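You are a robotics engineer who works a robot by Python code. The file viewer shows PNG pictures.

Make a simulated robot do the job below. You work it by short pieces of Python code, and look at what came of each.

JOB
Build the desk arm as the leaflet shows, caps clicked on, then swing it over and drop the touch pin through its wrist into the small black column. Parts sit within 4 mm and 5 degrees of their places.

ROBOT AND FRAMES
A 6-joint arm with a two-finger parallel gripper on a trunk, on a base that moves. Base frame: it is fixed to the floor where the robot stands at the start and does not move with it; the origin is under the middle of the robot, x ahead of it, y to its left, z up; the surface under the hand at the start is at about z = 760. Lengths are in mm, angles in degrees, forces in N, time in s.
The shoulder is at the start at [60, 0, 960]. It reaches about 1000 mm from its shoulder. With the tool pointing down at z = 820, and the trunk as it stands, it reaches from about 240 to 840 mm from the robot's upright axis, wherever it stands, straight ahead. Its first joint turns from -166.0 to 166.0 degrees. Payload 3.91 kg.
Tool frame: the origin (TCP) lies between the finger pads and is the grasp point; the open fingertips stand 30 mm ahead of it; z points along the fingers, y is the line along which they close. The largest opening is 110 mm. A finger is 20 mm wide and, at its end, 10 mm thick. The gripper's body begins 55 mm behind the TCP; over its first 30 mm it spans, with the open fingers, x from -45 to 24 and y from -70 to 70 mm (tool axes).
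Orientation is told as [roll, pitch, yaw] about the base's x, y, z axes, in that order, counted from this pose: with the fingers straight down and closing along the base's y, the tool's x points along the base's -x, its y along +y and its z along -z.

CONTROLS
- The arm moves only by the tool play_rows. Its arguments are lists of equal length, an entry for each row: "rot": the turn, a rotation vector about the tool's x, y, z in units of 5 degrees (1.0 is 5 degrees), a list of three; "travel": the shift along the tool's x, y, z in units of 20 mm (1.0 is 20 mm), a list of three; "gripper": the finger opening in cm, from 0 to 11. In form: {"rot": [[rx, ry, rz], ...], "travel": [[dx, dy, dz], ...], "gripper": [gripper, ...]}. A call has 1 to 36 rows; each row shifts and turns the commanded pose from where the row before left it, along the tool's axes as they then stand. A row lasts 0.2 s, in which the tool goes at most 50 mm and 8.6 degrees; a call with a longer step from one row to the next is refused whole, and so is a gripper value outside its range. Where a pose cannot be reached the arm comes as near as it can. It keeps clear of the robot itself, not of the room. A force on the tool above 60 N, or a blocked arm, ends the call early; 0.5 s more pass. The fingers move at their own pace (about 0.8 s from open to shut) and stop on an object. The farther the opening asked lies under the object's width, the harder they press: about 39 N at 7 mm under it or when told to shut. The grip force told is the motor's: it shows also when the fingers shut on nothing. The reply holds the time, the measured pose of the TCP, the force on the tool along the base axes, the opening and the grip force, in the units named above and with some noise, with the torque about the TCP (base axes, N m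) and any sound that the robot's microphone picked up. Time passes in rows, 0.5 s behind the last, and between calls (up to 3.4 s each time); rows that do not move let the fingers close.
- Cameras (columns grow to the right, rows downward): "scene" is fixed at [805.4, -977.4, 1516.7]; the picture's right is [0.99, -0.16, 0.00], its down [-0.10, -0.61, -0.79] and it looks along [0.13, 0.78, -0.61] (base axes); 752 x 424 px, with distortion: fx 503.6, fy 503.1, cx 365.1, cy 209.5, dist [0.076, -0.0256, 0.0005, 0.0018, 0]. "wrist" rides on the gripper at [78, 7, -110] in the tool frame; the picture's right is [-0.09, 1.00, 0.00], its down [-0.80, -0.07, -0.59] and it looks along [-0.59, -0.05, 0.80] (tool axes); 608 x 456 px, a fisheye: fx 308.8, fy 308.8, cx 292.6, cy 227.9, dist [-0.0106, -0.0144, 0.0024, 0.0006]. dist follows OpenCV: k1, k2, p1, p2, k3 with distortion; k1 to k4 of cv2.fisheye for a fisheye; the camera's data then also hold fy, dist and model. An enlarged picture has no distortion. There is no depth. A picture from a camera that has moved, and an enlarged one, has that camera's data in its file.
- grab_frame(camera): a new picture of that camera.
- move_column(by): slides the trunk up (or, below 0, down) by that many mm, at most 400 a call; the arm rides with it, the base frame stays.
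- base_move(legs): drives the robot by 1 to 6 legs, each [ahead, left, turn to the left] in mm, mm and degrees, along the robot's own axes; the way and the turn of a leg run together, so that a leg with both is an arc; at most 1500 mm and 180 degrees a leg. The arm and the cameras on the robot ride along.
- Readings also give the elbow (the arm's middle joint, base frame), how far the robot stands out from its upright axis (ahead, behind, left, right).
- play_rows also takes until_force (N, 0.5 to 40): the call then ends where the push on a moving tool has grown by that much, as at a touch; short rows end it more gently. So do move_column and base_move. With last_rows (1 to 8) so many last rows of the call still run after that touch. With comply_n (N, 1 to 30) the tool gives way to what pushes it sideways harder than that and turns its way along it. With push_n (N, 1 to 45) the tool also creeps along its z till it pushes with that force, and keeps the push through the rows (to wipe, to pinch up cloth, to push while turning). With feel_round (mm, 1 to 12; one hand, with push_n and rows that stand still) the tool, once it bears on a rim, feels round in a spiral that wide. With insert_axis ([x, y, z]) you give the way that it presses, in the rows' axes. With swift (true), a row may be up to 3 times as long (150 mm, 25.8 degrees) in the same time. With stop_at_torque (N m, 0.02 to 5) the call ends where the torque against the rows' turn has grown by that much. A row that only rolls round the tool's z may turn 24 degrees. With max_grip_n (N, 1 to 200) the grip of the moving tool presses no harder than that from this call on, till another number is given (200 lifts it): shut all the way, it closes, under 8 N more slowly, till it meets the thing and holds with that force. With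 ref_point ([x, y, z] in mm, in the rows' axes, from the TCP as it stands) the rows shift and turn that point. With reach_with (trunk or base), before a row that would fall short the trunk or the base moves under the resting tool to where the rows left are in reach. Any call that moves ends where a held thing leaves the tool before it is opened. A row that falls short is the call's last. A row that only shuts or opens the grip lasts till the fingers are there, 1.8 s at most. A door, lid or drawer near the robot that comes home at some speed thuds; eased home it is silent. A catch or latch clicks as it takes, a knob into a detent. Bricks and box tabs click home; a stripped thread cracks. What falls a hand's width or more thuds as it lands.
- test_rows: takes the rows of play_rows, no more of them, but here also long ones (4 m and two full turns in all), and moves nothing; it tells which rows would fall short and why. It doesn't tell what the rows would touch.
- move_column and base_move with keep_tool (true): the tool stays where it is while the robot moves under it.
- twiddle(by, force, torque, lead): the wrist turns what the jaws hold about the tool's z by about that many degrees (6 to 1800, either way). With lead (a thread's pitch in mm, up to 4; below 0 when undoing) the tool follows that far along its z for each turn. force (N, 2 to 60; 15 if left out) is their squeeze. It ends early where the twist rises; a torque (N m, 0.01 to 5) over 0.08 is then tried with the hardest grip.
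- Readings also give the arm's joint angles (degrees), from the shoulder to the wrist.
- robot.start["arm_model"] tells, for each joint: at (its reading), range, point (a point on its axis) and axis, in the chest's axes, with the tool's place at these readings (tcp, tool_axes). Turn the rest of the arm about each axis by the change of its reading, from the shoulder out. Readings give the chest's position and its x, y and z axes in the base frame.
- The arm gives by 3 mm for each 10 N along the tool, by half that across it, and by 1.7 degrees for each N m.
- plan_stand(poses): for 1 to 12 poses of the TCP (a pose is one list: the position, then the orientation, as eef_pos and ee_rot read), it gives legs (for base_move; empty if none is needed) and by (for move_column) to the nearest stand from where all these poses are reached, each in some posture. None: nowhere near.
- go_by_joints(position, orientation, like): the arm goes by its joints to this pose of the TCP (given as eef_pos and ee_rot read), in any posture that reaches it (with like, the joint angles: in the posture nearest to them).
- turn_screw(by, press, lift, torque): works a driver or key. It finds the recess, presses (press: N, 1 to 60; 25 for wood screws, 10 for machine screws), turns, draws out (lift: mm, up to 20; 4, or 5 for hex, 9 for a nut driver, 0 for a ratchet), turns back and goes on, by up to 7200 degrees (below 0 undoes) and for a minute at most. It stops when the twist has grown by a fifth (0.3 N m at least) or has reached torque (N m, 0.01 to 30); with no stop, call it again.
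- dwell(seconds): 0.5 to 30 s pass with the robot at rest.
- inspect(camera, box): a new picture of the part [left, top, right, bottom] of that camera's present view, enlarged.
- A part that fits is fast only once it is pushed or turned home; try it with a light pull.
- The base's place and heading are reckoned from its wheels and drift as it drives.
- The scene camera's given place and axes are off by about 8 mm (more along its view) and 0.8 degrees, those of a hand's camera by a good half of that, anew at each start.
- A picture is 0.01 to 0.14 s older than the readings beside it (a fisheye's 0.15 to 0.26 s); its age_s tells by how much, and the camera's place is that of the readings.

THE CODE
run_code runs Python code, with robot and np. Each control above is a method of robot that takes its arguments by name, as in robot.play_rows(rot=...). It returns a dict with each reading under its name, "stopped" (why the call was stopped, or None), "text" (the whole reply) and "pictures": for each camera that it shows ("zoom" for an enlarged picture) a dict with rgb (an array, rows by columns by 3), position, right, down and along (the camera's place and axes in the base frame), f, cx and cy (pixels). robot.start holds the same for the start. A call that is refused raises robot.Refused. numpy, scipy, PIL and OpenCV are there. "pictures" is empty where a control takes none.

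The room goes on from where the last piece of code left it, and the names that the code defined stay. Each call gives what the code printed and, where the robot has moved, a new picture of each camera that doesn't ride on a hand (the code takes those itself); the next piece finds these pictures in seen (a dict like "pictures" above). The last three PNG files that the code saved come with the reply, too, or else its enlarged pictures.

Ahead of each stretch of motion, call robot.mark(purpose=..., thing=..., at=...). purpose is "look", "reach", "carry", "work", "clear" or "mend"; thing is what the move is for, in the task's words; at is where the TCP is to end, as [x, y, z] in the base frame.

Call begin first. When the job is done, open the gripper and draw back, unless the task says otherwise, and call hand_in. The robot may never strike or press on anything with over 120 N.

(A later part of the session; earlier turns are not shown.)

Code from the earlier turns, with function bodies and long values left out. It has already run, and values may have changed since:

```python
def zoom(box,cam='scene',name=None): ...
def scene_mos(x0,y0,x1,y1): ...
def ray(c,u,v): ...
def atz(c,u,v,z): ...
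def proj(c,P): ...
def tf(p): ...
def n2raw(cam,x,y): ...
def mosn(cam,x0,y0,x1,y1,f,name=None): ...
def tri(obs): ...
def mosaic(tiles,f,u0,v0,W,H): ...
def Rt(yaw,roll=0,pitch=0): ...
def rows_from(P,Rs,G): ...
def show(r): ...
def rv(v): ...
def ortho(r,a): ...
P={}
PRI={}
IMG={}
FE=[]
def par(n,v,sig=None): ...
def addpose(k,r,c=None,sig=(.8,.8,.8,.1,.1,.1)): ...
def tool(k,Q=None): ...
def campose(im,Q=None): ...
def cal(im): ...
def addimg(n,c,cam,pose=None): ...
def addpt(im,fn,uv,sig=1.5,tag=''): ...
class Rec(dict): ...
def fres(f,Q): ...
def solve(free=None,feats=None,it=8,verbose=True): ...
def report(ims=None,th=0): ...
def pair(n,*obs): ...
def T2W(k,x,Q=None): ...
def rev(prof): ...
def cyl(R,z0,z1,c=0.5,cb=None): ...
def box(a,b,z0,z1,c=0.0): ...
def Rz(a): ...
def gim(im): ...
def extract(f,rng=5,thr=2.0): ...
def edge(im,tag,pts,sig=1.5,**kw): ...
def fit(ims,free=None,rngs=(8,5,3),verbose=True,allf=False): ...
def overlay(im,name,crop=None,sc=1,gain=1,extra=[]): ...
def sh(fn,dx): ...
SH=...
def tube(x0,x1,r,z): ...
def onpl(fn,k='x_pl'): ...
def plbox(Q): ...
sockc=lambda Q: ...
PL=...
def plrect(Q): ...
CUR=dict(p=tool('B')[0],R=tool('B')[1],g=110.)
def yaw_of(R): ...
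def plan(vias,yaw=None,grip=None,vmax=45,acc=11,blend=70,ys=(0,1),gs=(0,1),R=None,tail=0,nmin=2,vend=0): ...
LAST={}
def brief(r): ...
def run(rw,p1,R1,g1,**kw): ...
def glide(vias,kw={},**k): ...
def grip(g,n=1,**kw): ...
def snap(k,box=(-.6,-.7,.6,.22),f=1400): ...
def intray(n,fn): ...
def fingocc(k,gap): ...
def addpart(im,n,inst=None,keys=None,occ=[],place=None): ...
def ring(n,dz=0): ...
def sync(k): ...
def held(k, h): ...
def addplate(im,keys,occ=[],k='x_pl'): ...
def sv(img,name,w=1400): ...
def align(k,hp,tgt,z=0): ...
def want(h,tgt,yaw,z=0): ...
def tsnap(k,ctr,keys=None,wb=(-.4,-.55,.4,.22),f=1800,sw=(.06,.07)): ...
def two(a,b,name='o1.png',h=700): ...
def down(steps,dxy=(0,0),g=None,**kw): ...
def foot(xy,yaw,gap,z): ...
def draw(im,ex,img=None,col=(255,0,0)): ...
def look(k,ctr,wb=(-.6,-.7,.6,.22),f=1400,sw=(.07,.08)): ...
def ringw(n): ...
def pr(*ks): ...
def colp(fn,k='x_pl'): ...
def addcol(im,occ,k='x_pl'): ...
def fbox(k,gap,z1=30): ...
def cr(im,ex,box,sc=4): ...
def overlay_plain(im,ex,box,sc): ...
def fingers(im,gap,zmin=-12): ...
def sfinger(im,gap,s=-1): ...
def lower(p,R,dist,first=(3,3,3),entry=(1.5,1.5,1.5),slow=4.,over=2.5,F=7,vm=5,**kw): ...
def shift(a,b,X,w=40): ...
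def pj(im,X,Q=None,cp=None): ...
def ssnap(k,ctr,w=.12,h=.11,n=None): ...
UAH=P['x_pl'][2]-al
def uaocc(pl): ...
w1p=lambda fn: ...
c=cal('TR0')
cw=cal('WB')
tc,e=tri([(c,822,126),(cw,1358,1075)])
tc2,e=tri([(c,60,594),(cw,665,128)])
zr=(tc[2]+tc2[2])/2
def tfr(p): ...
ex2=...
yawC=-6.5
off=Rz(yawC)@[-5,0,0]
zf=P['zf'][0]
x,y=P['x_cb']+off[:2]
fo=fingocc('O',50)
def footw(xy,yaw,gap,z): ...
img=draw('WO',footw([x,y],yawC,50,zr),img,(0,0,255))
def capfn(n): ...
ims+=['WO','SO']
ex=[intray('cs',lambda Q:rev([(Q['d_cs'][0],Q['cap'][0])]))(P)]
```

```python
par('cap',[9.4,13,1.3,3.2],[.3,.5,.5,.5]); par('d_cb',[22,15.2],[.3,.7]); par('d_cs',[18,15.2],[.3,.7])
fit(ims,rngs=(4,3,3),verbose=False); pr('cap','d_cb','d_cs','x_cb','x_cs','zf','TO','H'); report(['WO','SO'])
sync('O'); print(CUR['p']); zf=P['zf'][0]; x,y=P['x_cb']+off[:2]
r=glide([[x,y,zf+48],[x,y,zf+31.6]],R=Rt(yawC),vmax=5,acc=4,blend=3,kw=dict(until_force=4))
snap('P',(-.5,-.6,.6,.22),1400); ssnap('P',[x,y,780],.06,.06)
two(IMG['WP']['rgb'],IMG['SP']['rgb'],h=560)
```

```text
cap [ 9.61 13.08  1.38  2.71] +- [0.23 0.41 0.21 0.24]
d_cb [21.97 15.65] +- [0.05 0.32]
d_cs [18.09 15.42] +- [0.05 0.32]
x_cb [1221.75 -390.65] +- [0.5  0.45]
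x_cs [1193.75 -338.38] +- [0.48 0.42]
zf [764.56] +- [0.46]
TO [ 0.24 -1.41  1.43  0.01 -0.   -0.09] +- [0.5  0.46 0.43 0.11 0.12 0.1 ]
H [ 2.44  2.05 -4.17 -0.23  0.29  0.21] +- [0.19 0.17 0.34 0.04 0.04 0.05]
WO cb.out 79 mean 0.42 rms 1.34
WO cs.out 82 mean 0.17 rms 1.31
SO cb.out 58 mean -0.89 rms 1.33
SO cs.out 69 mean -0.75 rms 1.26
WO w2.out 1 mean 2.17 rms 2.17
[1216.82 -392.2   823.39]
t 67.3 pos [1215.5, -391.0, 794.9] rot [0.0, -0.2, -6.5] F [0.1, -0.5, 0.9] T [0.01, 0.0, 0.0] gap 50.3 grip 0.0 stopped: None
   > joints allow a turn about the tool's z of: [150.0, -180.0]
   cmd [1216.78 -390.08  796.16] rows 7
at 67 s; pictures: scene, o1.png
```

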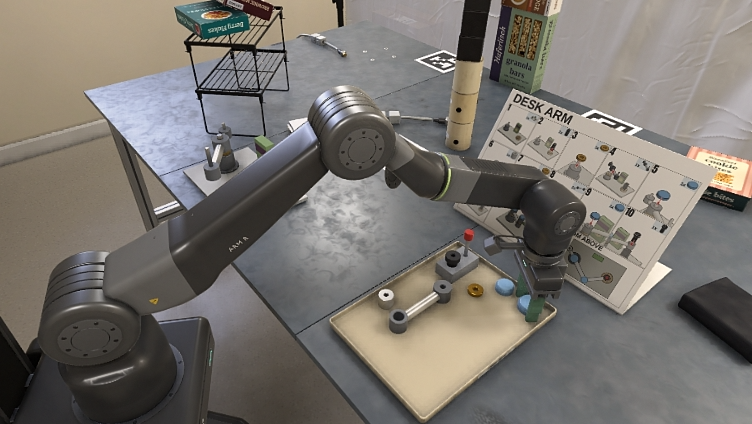

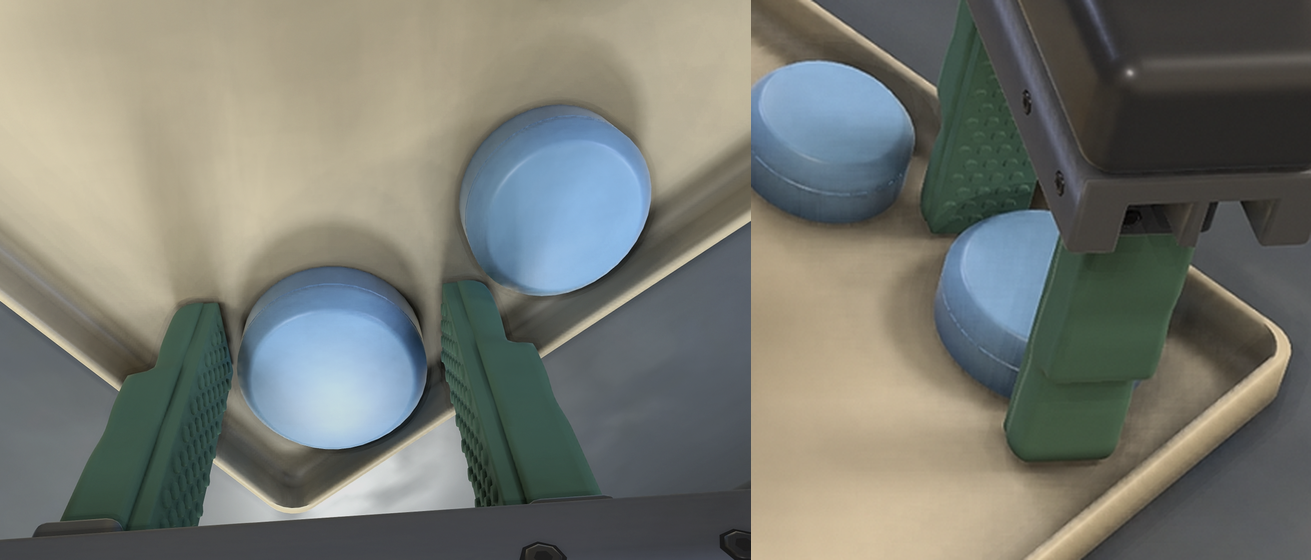

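```python
r=grip(25,2); assert 39<r['finger_gap']<46
pd=np.array([*P['x_pl'][:2],P['zp'][0]+P['d_ped'][5]])
par('h_cb',[5,0,-31,0,0,0],[2,.5,2,1,1,.01])
p,R=want('h_cb',pd+[0,0,9],9)
robot.mark(purpose='carry',thing='large blue cap',at=[p[0],p[1],891])
r=glide([[x,y,945],[p[0],p[1],950],p],yaw=9,blend=[(75,85),(80,35)],ys=(.2,.85),tail=1)
look('Q',pd+[0,-30,0],wb=(-.8,-.8,.6,.22),f=1400,sw=(.08,.09))
par('x_uap',[UAH-P['x_pl'][2],0,0,0,0,0],[3,.5,.5,.3,.2,.2])   # angle, tilt about own x, y, dz, dx, dy
def uap(fn,k='x_uap'):
    def g(Q):
        v=Q[k]; return (fn(Q)@rv([v[1],v[2],0]).T+[v[4],v[5],0])@Rz(v[0]).T+[0,0,Q['d_ped'][1]+Q['d_w1'][1]+v[3]]
    return onpl(g)
hp=held('Q','h_cb'); fo=fingocc('Q',r['finger_gap']); co=[hp(SH['cb']['out'])]; uo=uaocc(uap)
for im in('WQ','SQ'):
    addpart(im,'cb','hcb',occ=fo,place=hp); addpart(im,'ua','uap',keys=['out','eout','epin','tout','tpin'] if im[0]=='S' else ['out','eout','epin'],occ=fo+co,place=uap)
    addplate(im,['rect' if im[0]=='W' else 'plate','ped','flange'],fo+co+uo+[w1p(SH['w1']['out']),colp(SH['col']['out'])])
addcol('WQ',fo)
edge('SQ','pl.pin',onpl(PL['pin']),occ=fo+co,sel=lambda X,p:X[:,2]>P['zp'][0]+89)
two(overlay('WQ',None),overlay('SQ',None,sc=2))
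```

```text
t 68.3 pos [1216.7, -390.9, 794.3] rot [0.0, 0.2, -6.5] F [0.0, -0.5, -0.1] T [-0.02, 0.01, -0.02] gap 42.1 grip 38.8 stopped: None
   > mean force: [0.3, -0.04, 0.17]
   > joints allow a turn about the tool's z of: [150.0, -180.0]
   cmd [1216.78 -390.08  796.16] rows 2
t 74.8 pos [623.0, 184.8, 909.3] rot [0.1, 0.4, 8.8] F [-1.0, -0.4, -0.2] T [-0.04, -0.02, 0.02] gap 42.1 grip 38.8 stopped: None
   > joints allow a turn about the tool's z of: [90.0, -250.0]
   cmd [622.58 185.77 909.49] rows 28
at 75 s; pictures: scene, o1.png
```

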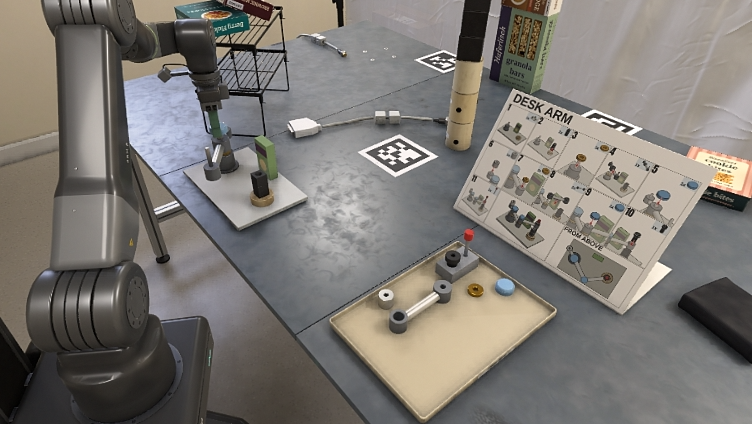

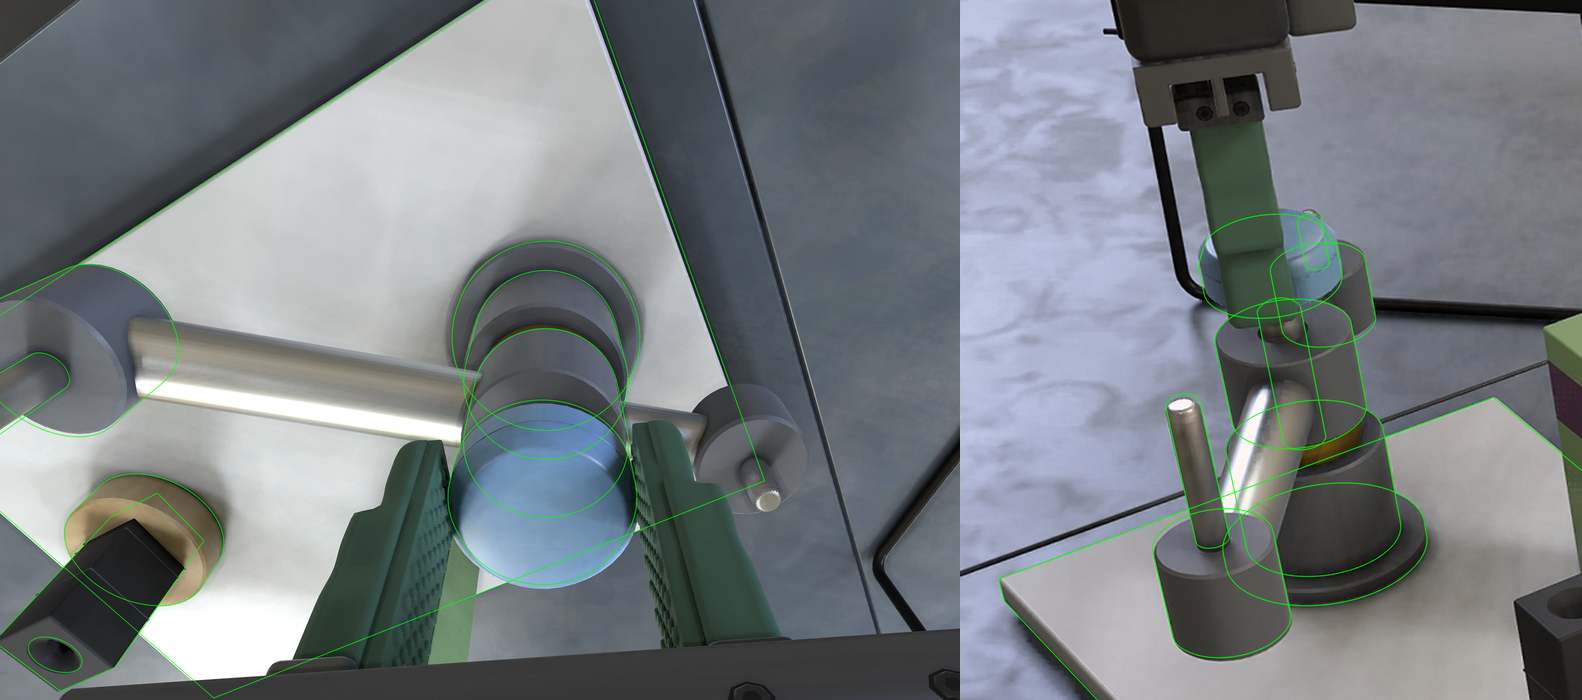

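```python
addpart('WQ','ua','uap',keys=['tout','tpin'],occ=fo+co,place=uap)
def pinsel(im,z):
    for f in FE:
        if f['im']==im and f['tag'] in('uap.epin','uap.tpin'): f['sel']=(lambda X,p:X[:,2]>z+36) if 'epin' in f['tag'] else (lambda X,p:X[:,2]>z+28)
zs=P['zp'][0]+P['d_ped'][1]+P['d_w1'][1]; pinsel('WQ',zs); pinsel('SQ',zs)
for f in FE:
    if f['im']=='SQ' and f['tag']=='pl.plate': f['occ']+=[[(430,150),(490,150),(490,560),(430,560)]]
    if f['im']=='SQ' and f['tag']=='uap.tout': f['occ']+=[uap(SH['ua']['out'])]
fit(['WQ','SQ'],free=['TQ','h_cb','x_uap','OSQ'],rngs=(10,6,4,3))
ims+=['WQ','SQ']; fit(ims,rngs=(3,3),verbose=False); pr('H','x_pl','zp','TQ','h_cb','x_uap','OSQ','Lu','d_cb'); report(['WQ','SQ'])
pd=np.array([*P['x_pl'][:2],P['zp'][0]+P['d_ped'][5]]); dl=align('Q',hp,pd)
two(overlay('WQ',None,crop=(800,450,1700,1300)),overlay('SQ',None,sc=3,crop=(110,120,370,420)))
```

```text
TQ [ 0.25  0.5  -0.5   0.03  0.01 -0.11] +- [0.1  0.11 0.13 0.05 0.04 0.02]
h_cb [  5.09   0.05 -29.44  -0.14   0.21  -0.  ] +- [0.14 0.09 0.17 0.67 0.53 0.01]
x_uap [-36.04   0.15   0.81  -0.26  -0.23   0.08] +- [0.03 0.08 0.06 0.13 0.06 0.06]
OSQ [ 0.14 -0.25] +- [0.18 0.21]
H [ 2.34  2.01 -3.96 -0.23  0.3   0.2 ] +- [0.18 0.16 0.33 0.04 0.04 0.05]
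x_pl [627.48 186.55 -60.13] +- [0.48 0.5  0.05]
zp [773.31] +- [0.49]
TQ [ 0.17  0.57 -0.47 -0.03  0.02 -0.1 ] +- [0.47 0.5  0.38 0.06 0.06 0.05]
h_cb [  5.1    0.03 -29.52  -0.15   0.05  -0.  ] +- [0.18 0.09 0.33 0.66 0.58 0.01]
x_uap [-36.02   0.15   0.82  -0.01  -0.22   0.01] +- [0.03 0.09 0.06 0.2  0.07 0.07]
OSQ [0.31 0.03] +- [0.23 0.27]
Lu [124.79  59.95] +- [0.15 0.09]
d_cb [21.95 15.57] +- [0.05 0.28]
WQ hcb.out 59 mean -0.24 rms 0.94
WQ uap.out 31 mean -0.27 rms 0.39
WQ uap.eout 49 mean 0.23 rms 0.54
WQ uap.epin 9 mean 0.02 rms 0.22
WQ pl.rect 28 mean -0.06 rms 0.19
WQ pl.ped 50 mean 0.08 rms 0.75
WQ pl.flange 53 mean -0.17 rms 0.90
SQ hcb.out 35 mean -0.15 rms 0.77
SQ uap.out 42 mean 0.12 rms 0.24
SQ uap.eout 53 mean -0.01 rms 0.25
SQ uap.epin 43 mean -0.11 rms 0.49
SQ uap.tout 18 mean 0.01 rms 0.30
SQ pl.plate 18 mean 0.54 rms 0.71
SQ pl.ped 39 mean 0.09 rms 1.12
SQ pl.flange 33 mean -0.38 rms 1.26
WQ colp.hole 51 mean 0.27 rms 0.56
WQ colp.out 36 mean 0.17 rms 0.29
WQ pl.sock 68 mean -0.16 rms 0.97
WQ uap.tout 46 mean 0.22 rms 0.52
WQ uap.tpin 33 mean 0.42 rms 1.11
tcp [622.83 185.53 908.24] yaw 8.76 tool tilt [0.23 0.03] 
part [627.75 186.32 878.71] lean deg [0.26 0.18] heading 8.76 
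target [627.48 186.55 869.3 ] delta [-0.27  0.22 -9.41]
at 75 s; pictures: o1.png
```

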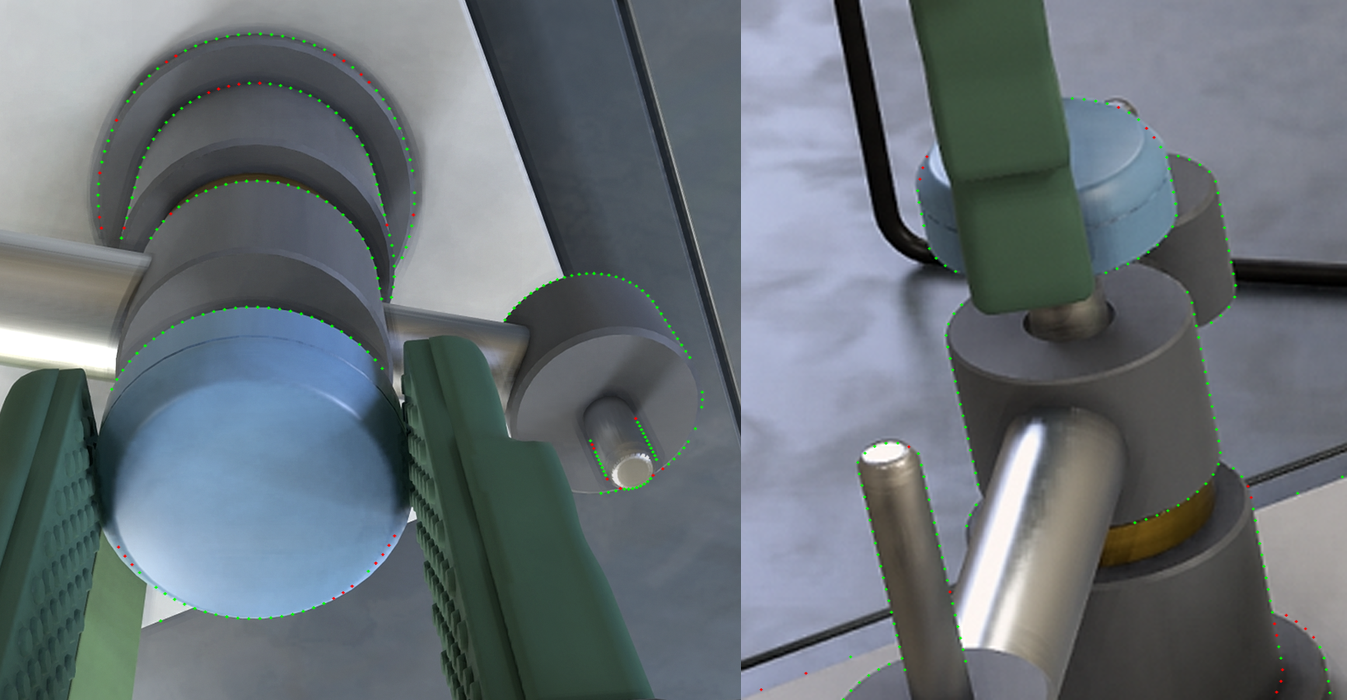

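```python
sync('Q'); hub=P['zp'][0]+P['d_ped'][1]+P['d_w1'][1]+P['d_u2'][1]
p,R=want('h_cb',[*P['x_pl'][:2],hub],9); print(p,hub)
r=lower(p,R,CUR['p'][2]-p[2],first=(2.3,2.3,2.3),entry=(1.5,1.5,1.5),F=7,vm=1.6,over=2)
snap('R',(-.4,-.55,.4,.22),1800); ssnap('R',[*P['x_pl'][:2],hub],.05,.05)
two(IMG['WR']['rgb'],IMG['SR']['rgb'],h=600)
```

```text
[622.45 185.72 889.31] 859.7905699075076
t 77.8 pos [622.0, 184.1, 890.8] rot [-0.1, -0.2, 9.4] F [0.6, 0.5, 5.7] T [-0.03, -0.02, 0.03] gap 42.1 grip 39.1 stopped: None
   > joints allow a turn about the tool's z of: [90.0, -250.0]
   cmd [622.45 185.72 887.31] rows 14
   rows 14 expected z 889.3070471142069
at 78 s; pictures: scene, o1.png
```

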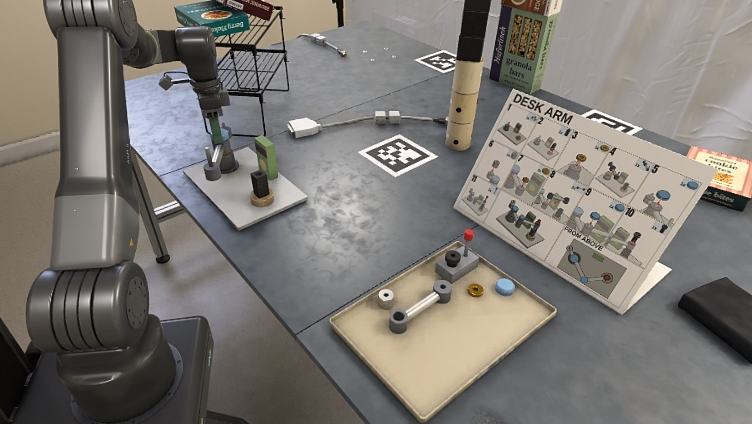

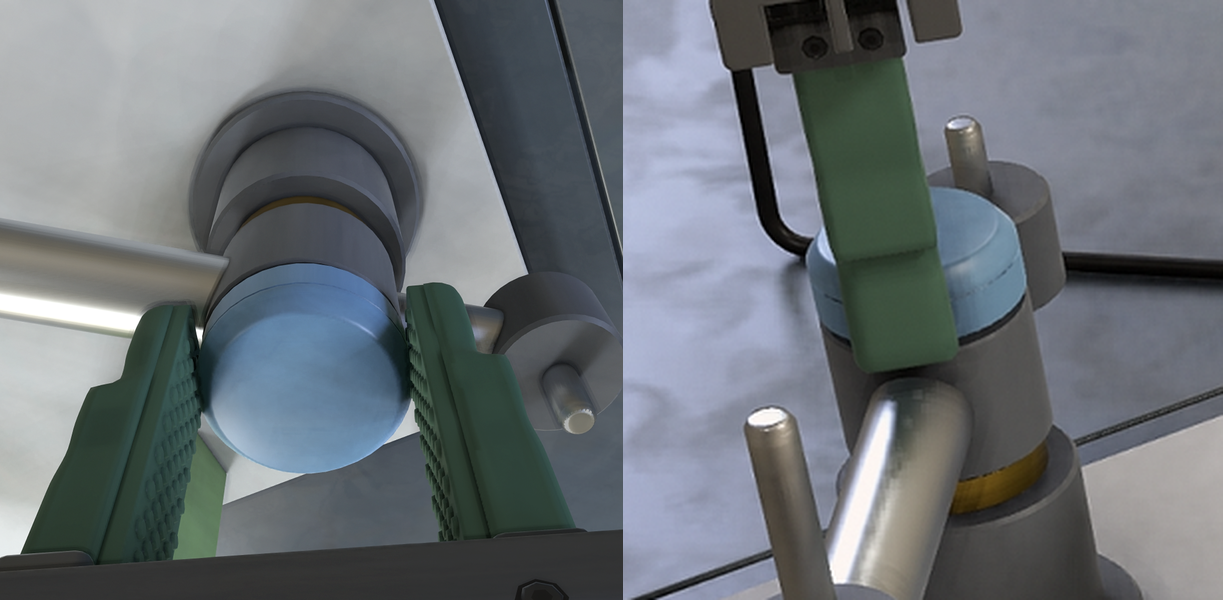

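```python
def local(k,n,h,extra=None,rngs=(8,5,3)):
    hp=held(k,h); fo=fingocc(k,LAST['r']['finger_gap']); co=[hp(SH[n]['out'])]; uo=uaocc(uap)
    PRI['T'+k]=(np.zeros(6),np.array([1.5,1.5,1.5,.2,.2,.25]))
    for im in('W'+k,'S'+k):
        addpart(im,n,'h'+n,keys=['out'],occ=fo,place=hp); addpart(im,'ua','uap',keys=['out','eout','epin','tout','tpin'],occ=fo+co,place=uap)
        addplate(im,['rect','ped','flange'],fo+co+uo+[w1p(SH['w1']['out']),colp(SH['col']['out'])]); pinsel(im,zs)
    fit(['W'+k,'S'+k],free=['T'+k,'OS'+k,h],rngs=rngs); return hp
par('h_cb2',P['h_cb'].copy(),[.2,.2,.3,.3,.3,.01])
hp=local('R','cb','h_cb2'); align('R',hp,np.array([*P['x_pl'][:2],hub]))
robot.mark(purpose='work',thing='large blue cap',at=[CUR['p'][0],CUR['p'][1],889])
r=down([1]*7,until_force=22)
snap('U',(-.4,-.55,.4,.22),1800); ssnap('U',[*P['x_pl'][:2],hub],.05,.05)
two(IMG['WU']['rgb'],IMG['SU']['rgb'],h=600)
```

```text
TR [ 0.11  0.61 -0.15  0.   -0.06  0.06] +- [0.08 0.07 0.09 0.04 0.04 0.05]
OSR [-0.04 -0.08] +- [0.15 0.26]
h_cb2 [  5.14   0.08 -29.57  -0.1    0.12   0.  ] +- [0.08 0.05 0.11 0.28 0.25 0.01]
tcp [622.12 185.71 890.8 ] yaw 9.37 tool tilt [-0.29  0.05] 
part [627.32 186.6  861.25] lean deg [-0.18  0.17] heading 9.37 
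target [627.48 186.55 859.79] delta [ 0.16 -0.05 -1.46]
t 79.4 pos [622.0, 185.6, 890.4] rot [0.0, -0.2, 9.4] F [-0.1, -2.0, 17.9] T [-0.09, 0.04, -0.05] gap 42.1 grip 38.8 stopped: None
   > joints allow a turn about the tool's z of: [90.0, -250.0]
   > heard: snap
   cmd [622.45 185.72 880.31] rows 7
at 79 s; pictures: scene, o1.png
```

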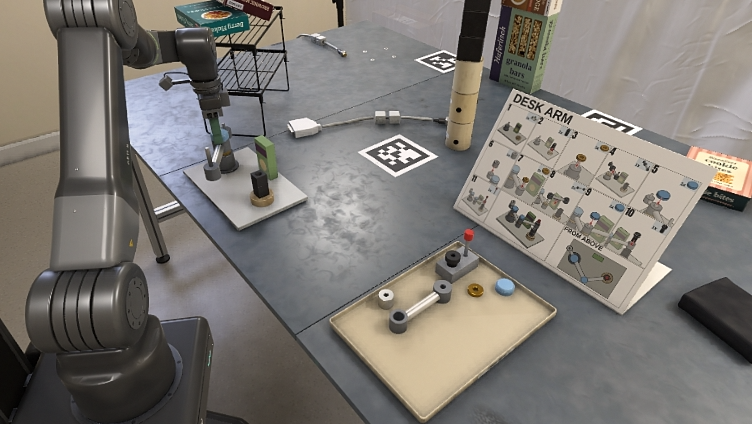

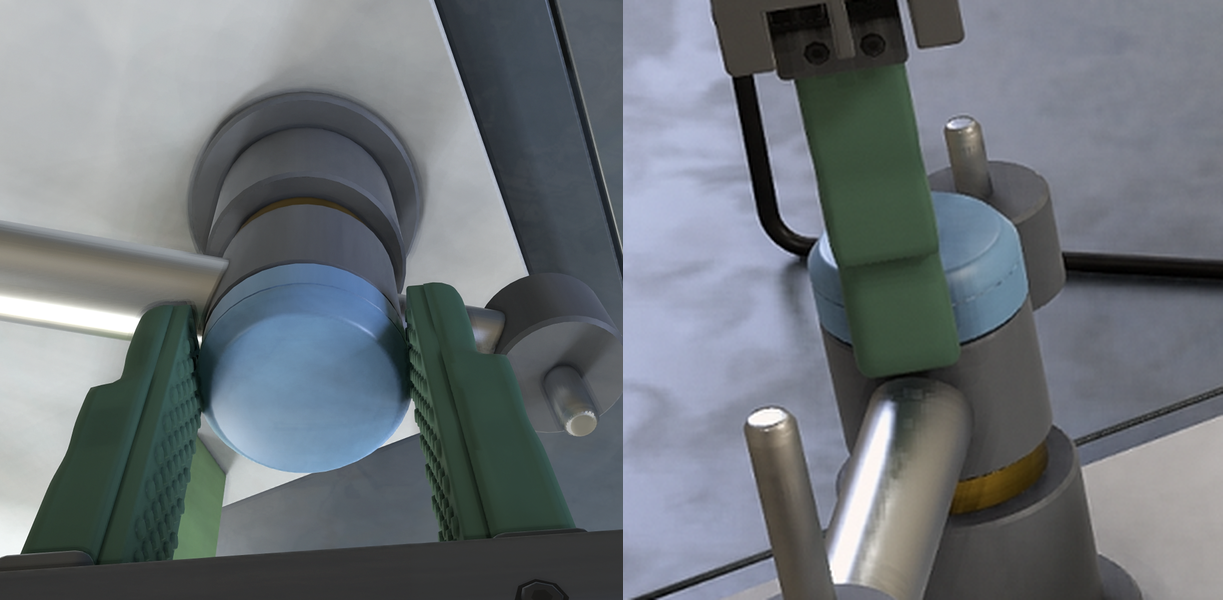

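```python
r=down([-3,-3,-2.5,-1.5,-1.3,0,0,0])
ssnap('U',[*P['x_pl'][:2],hub],.05,.05,n='tmp'); two(IMG['SU']['rgb'],IMG['tmp']['rgb'],h=600)
```

```text
t 81.1 pos [622.1, 185.6, 890.4] rot [0.0, -0.1, 9.2] F [1.0, 0.8, -7.6] T [0.1, 0.03, -0.03] gap 42.1 grip 38.9 stopped: None
   > mean force: [1.31, 0.08, -6.25]
   > joints allow a turn about the tool's z of: [90.0, -250.0]
   cmd [622.45 185.72 891.61] rows 8
at 81 s; pictures: scene, o1.png
```

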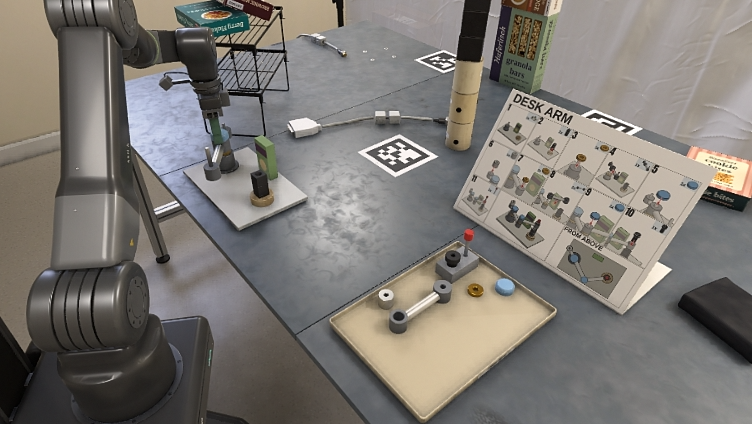

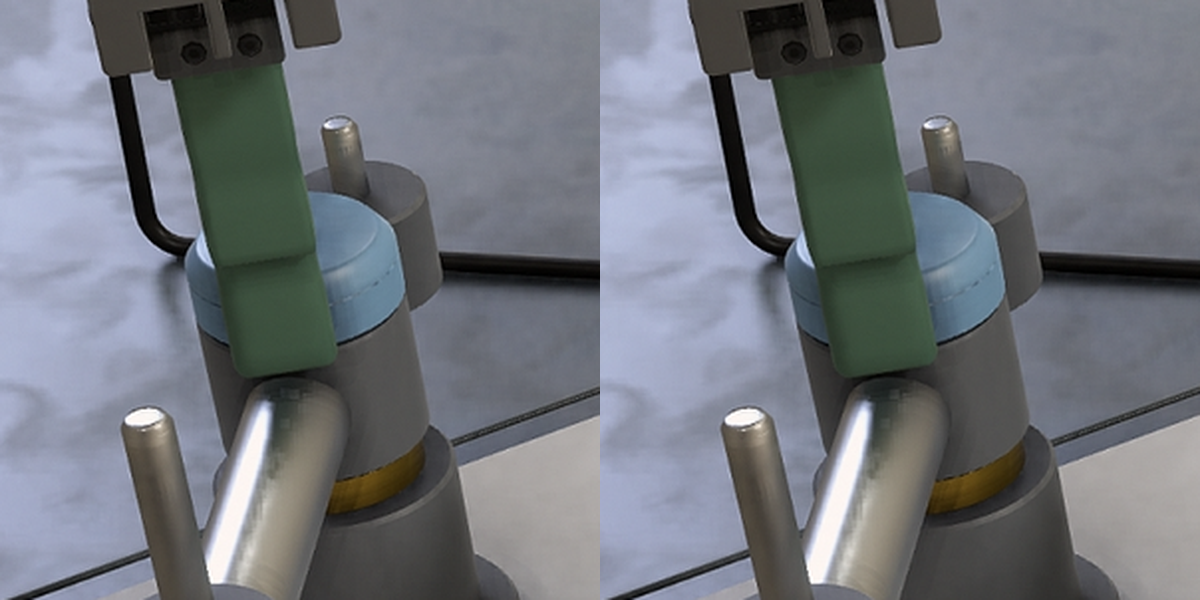

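```python
robot.mark(purpose='clear',thing='large blue cap',at=CUR['p'].tolist())
grip(53)
x,y=P['x_wt']; zf=P['zf'][0]
robot.mark(purpose='reach',thing='steel counterweight',at=[x,y,zf+37])
r=glide([[*CUR['p'][:2],965],[x,y,915],[x,y,zf+70]],yaw=95,grip=43,gs=(.3,.35),blend=[(45,70),(90,60)],ys=(.2,.88),tail=1)
look('V',[x,y,790],wb=(-.6,-.8,.6,.22),f=1400,sw=(.08,.08))
fo=fingocc('V',43)
addpart('WV','wt',occ=fo); addpart('SV','wt',occ=fo)
for im in('WV','SV'): addpart(im,'fa',occ=fo)
fit(['WV','SV'],free=['TV','OSV'],rngs=(12,8,4,3)); report(['WV','SV']); print(tool('V')[0],yaw_of(tool('V')[1]))
img=draw('WV',footw([x,y],95,43,zf+7),overlay('WV',None))
two(img,overlay('SV',None,sc=2),h=640)
```

```text
t 83.1 pos [620.2, 185.5, 890.9] rot [-0.3, -0.2, 9.1] F [1.1, -0.7, 1.2] T [0.02, -0.01, 0.01] gap 53.2 grip 0.0 stopped: None
   > mean force: [0.61, -0.23, -0.56]
   > joints allow a turn about the tool's z of: [90.0, -250.0]
   cmd [622.45 185.72 891.61] rows 1
t 88.6 pos [957.0, -338.1, 837.4] rot [-0.2, 0.0, 95.1] F [0.2, 0.1, -0.2] T [-0.03, 0.0, -0.01] gap 43.4 grip 0.1 stopped: None
   > joints allow a turn about the tool's z of: [240.0, -100.0]
   cmd [ 954.7  -338.85  834.56] rows 23
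TV [ 0.86  0.86  0.7   0.07  0.01 -0.03] +- [0.05 0.05 0.08 0.06 0.06 0.02]
OSV [0.77 1.1 ] +- [0.18 0.19]
WV wt.out 77 mean -1.08 rms 1.53
WV wt.hole 50 mean 0.01 rms 0.23
SV wt.out 64 mean -0.73 rms 1.51
SV wt.hole 17 mean 0.15 rms 0.43
WV fa.out 30 mean -0.04 rms 0.55
WV fa.out2 76 mean 0.15 rms 0.49
WV fa.hole2 90 mean -0.17 rms 0.23
SV fa.out2 68 mean -0.16 rms 0.67
SV fa.hole2 37 mean -0.00 rms 0.09
[ 956.81 -337.42  837.48] 95.04275598539094
at 89 s; pictures: scene, o1.png
```

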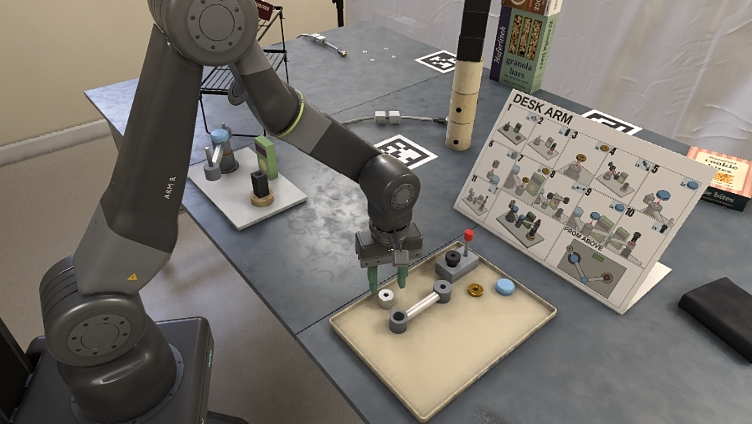

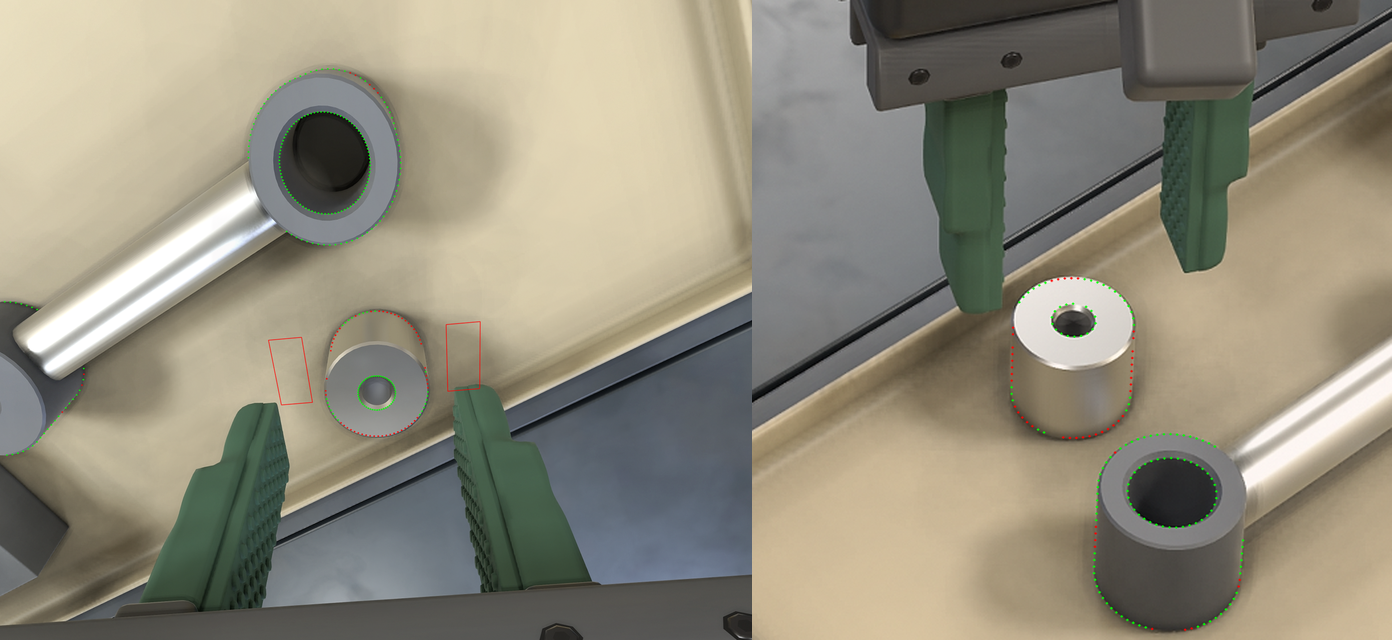

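```python
P['d_wt'][0]=14.9
ims+=['WV','SV']; fit(ims,rngs=(2,2),verbose=False); pr('d_wt','x_wt','TV','H','zf'); report(['WV','SV'])
sync('V'); x,y=P['x_wt']; zf=P['zf'][0]
r=glide([[x,y,zf+58],[x,y,zf+37]],R=Rt(95),vmax=12,acc=7,blend=5)
r=grip(20,2); assert 25<r['finger_gap']<32
tailtip=lambda k='x_uap':uap(lambda Q:np.array([[-Q['Lu'][1],0,Q['d_u3'][3]],[-Q['Lu'][1],0,Q['d_u3'][1]]]),k)(P)
tt=tailtip(); print(tt)
par('h_wt',[0,0,-37,0,0,0],[2,.5,2,1,1,.01])
p,R=want('h_wt',tt[0]+[0,0,12],62)
robot.mark(purpose='carry',thing='steel counterweight',at=[p[0],p[1],tt[1][2]+37])
r=glide([[x,y,950],[p[0],p[1],965],p],yaw=62,blend=[(110,110),(55,40)],ys=(.2,.85),tail=1)
look('X',tt[0]+[0,-30,0],wb=(-.7,-.9,.7,.22),f=1400,sw=(.08,.09))
par('x_uap2',P['x_uap'].copy(),[1,.5,.5,.3,.2,.2]); par('cbz',[.4],[.5])
def mk(k): return lambda fn:uap(fn,k)
uap2=mk('x_uap2')
cbp=lambda fn:onpl(lambda Q:fn(Q)+[0,0,Q['d_ped'][1]+Q['d_w1'][1]+Q['d_u2'][1]+Q['cbz'][0]])
def statics(k,up,occ,uakeys=('out','eout','epin','tout','tpin'),col=True):
    uo=uaocc(up); cb=[cbp(SH['cb']['out'])]
    for im in('W'+k,'S'+k):
        addpart(im,'ua','uap',keys=list(uakeys),occ=occ+cb,place=up); pinsel(im,zs)
        edge(im,'cbp.out',cbp(SH['cb']['out']),occ=occ+[up(SH['ua']['epin'])])
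        addplate(im,['rect' if im[0]=='W' else 'plate','ped','flange'],occ+uo+cb+[w1p(SH['w1']['out']),colp(SH['col']['out'])])
        addplate(im,['green'],occ+uo+[colp(SH['col']['out'])])
        if col: addcol(im,occ+uo)
hp=held('X','h_wt'); fo=fingocc('X',r['finger_gap']); co=[hp(SH['wt']['out'])]
statics('X',uap2,fo+co)
for im in('WX','SX'): addpart(im,'wt','hwt',occ=fo,place=hp)
two(overlay('WX',None),overlay('SX',None,sc=2))
```

```text
d_wt [14.88 26.1   5.27] +- [0.04 0.12 0.02]
x_wt [ 954.6  -338.99] +- [0.31 0.33]
TV [ 0.76  0.78  0.63  0.03  0.   -0.01] +- [0.32 0.34 0.35 0.07 0.07 0.05]
H [ 2.33  2.   -3.96 -0.23  0.3   0.2 ] +- [0.17 0.15 0.33 0.04 0.04 0.05]
zf [764.47] +- [0.43]
WV wt.out 83 mean 0.10 rms 1.02
WV wt.hole 50 mean 0.02 rms 0.23
SV wt.out 63 mean -0.22 rms 0.97
SV wt.hole 18 mean 0.17 rms 0.22
WV fa.out 30 mean -0.12 rms 0.54
WV fa.out2 76 mean 0.06 rms 0.40
WV fa.hole2 90 mean -0.08 rms 0.18
SV fa.out2 68 mean -0.13 rms 0.57
SV fa.hole2 37 mean 0.03 rms 0.09
t 90.3 pos [953.9, -339.3, 800.8] rot [-0.2, 0.0, 95.1] F [-0.4, 0.4, -0.3] T [0.01, -0.03, -0.01] gap 43.4 grip 0.0 stopped: None
   > joints allow a turn about the tool's z of: [240.0, -100.0]
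   cmd [ 954.6  -338.99  801.47] rows 6
t 91.2 pos [953.5, -339.7, 800.2] rot [-0.1, 0.0, 95.1] F [0.4, 0.1, 1.0] T [0.0, 0.01, 0.01] gap 29.0 grip 33.8 stopped: None
   > mean force: [-0.13, 0.07, 0.34]
   > joints allow a turn about the tool's z of: [240.0, -100.0]
   cmd [ 954.6  -338.99  801.47] rows 2
[[633.74 245.81 869.8 ]
 [633.82 246.06 852.25]]
t 97.0 pos [630.4, 245.9, 917.4] rot [-0.1, -0.1, 62.3] F [-0.1, -0.2, -1.6] T [-0.02, -0.01, -0.02] gap 29.0 grip 33.1 stopped: None
   > joints allow a turn about the tool's z of: [150.0, -190.0]
   cmd [633.74 245.81 918.8 ] rows 24
at 97 s; pictures: scene, o1.png
```

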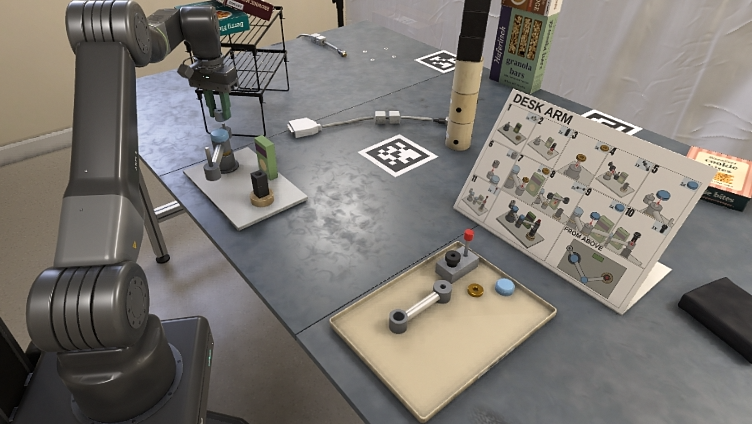

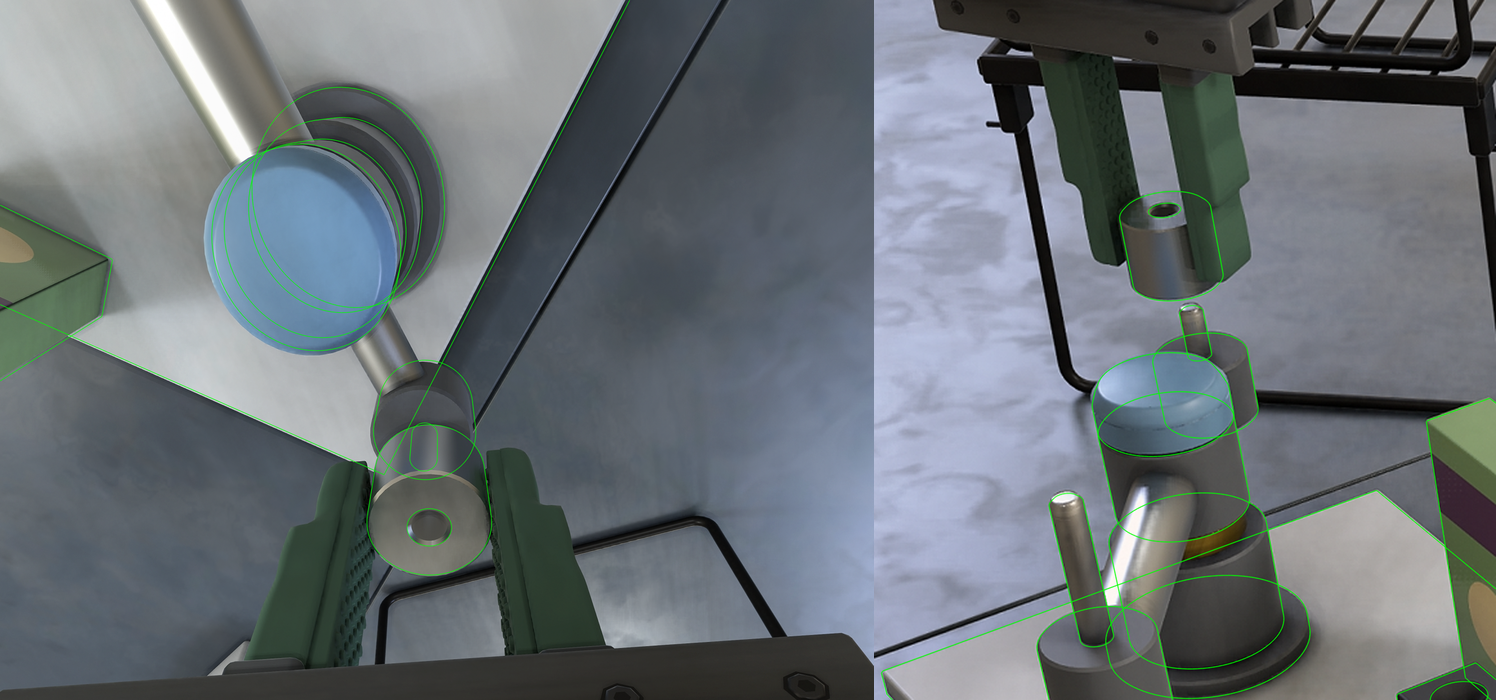

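```python
def drop(im,*tags): FE[:]=[f for f in FE if not(f['im']==im and f['tag'] in tags)]
drop('WX','uap.out','uap.eout','uap.epin'); drop('SX','pl.sock','colp.out','colp.hole')
fit(['WX','SX'],free=['TX','h_wt','x_uap2','OSX','cbz'],rngs=(10,6,4,3))
ims+=['WX','SX']; fit(ims,rngs=(2.5,),verbose=False); pr('H','x_pl','zp','TX','h_wt','x_uap2','cbz','OSX','Lu','d_u3'); report(['WX','SX'])
tt=tailtip('x_uap2'); print(tt); dl=align('X',hp,tt[0])
two(overlay('WX',None,crop=(400,150,1400,1350)),overlay('SX',None,sc=3,crop=(110,120,370,420)))
```

```text
TX [-1.01  0.33 -1.22  0.01 -0.08  0.17] +- [0.06 0.05 0.14 0.03 0.03 0.03]
h_wt [ -0.56  -0.04 -35.76  -0.21  -0.32  -0.  ] +- [0.1  0.08 0.19 0.19 0.21 0.01]
x_uap2 [-35.94   0.18   0.85   0.24  -0.19  -0.01] +- [0.05 0.15 0.08 0.16 0.09 0.08]
OSX [0.28 0.42] +- [0.16 0.24]
cbz [0.84] +- [0.15]
H [ 2.31  2.03 -3.91 -0.23  0.3   0.21] +- [0.17 0.15 0.32 0.03 0.04 0.05]
x_pl [627.67 186.52 -60.16] +- [0.42 0.44 0.05]
zp [773.41] +- [0.46]
TX [-0.77  0.24 -1.05  0.02 -0.1   0.11] +- [0.45 0.46 0.37 0.05 0.05 0.06]
h_wt [ -0.6   -0.04 -35.76  -0.24  -0.27  -0.  ] +- [0.17 0.09 0.36 0.2  0.23 0.01]
x_uap2 [-35.94   0.2    0.88   0.15  -0.18   0.02] +- [0.05 0.15 0.09 0.19 0.1  0.08]
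cbz [0.69] +- [0.21]
OSX [0.22 0.35] +- [0.2  0.29]
Lu [124.79  59.95] +- [0.14 0.09]
d_u3 [15.9  23.72  3.96 41.3 ] +- [0.03 0.14 0.04 0.18]
WX uap.tout 41 mean -0.18 rms 0.37
WX cbp.out 71 mean -0.07 rms 0.87
WX pl.rect 12 mean -0.19 rms 0.50
WX pl.ped 38 mean 0.07 rms 0.44
WX pl.flange 44 mean -0.07 rms 0.67
WX pl.green 24 mean 0.02 rms 0.27
SX uap.out 34 mean 0.05 rms 0.22
SX uap.eout 21 mean -0.17 rms 0.20
SX uap.epin 43 mean -0.12 rms 0.46
SX uap.tout 24 mean -0.03 rms 0.27
SX uap.tpin 15 mean -0.01 rms 0.24
SX cbp.out 60 mean -0.02 rms 0.51
SX pl.plate 14 mean 0.37 rms 0.68
SX pl.ped 40 mean 0.13 rms 0.90
SX pl.flange 23 mean -0.41 rms 1.34
SX pl.green 31 mean -0.12 rms 0.33
WX hwt.out 48 mean -0.19 rms 0.70
WX hwt.hole 48 mean 0.16 rms 0.27
SX hwt.out 16 mean 0.53 rms 0.83
SX hwt.hole 6 mean 0.01 rms 0.35
[[633.85 245.68 870.21]
 [633.94 245.94 852.63]]
tcp [630.67 246.16 916.97] yaw 62.27 tool tilt [-0.2  -0.04] 
part [630.55 245.63 881.21] lean deg [-0.54 -0.17] heading 62.27 
target [633.85 245.68 870.21] delta [  3.3    0.04 -11.  ]
at 97 s; pictures: o1.png
```

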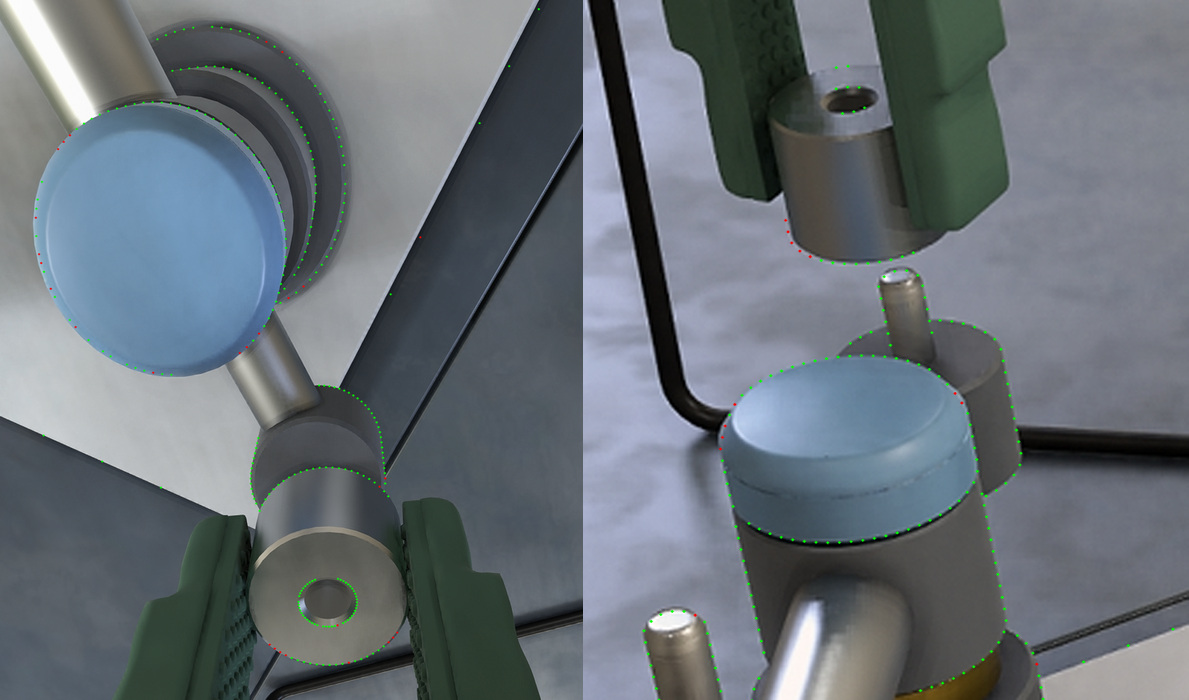

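```python
sync('X'); tgt=np.r_[(tt[0][:2]+tt[1][:2])/2,tt[1][2]]
p,R=want('h_wt',tgt,62); print(p)
r=lower(p,R,CUR['p'][2]-p[2],first=(2.5,2.5,2.5),entry=(1.5,1.5,1.5,2),F=5,vm=3,over=3.5)
snap('Y',(-.5,-.75,.4,.22),1600); ssnap('Y',tt[0]+[0,-30,0],.06,.07)
two(IMG['WY']['rgb'],IMG['SY']['rgb'],h=600)
```

```text
[634.14 246.36 888.39]
t 100.7 pos [635.4, 246.9, 888.6] rot [0.0, 0.0, 61.9] F [0.7, -0.2, 0.7] T [-0.06, -0.05, 0.03] gap 29.0 grip 33.0 stopped: None
   > joints allow a turn about the tool's z of: [150.0, -190.0]
   cmd [634.14 246.36 884.89] rows 17
   rows 17 expected z 888.3936607276333
at 101 s; pictures: scene, o1.png
```

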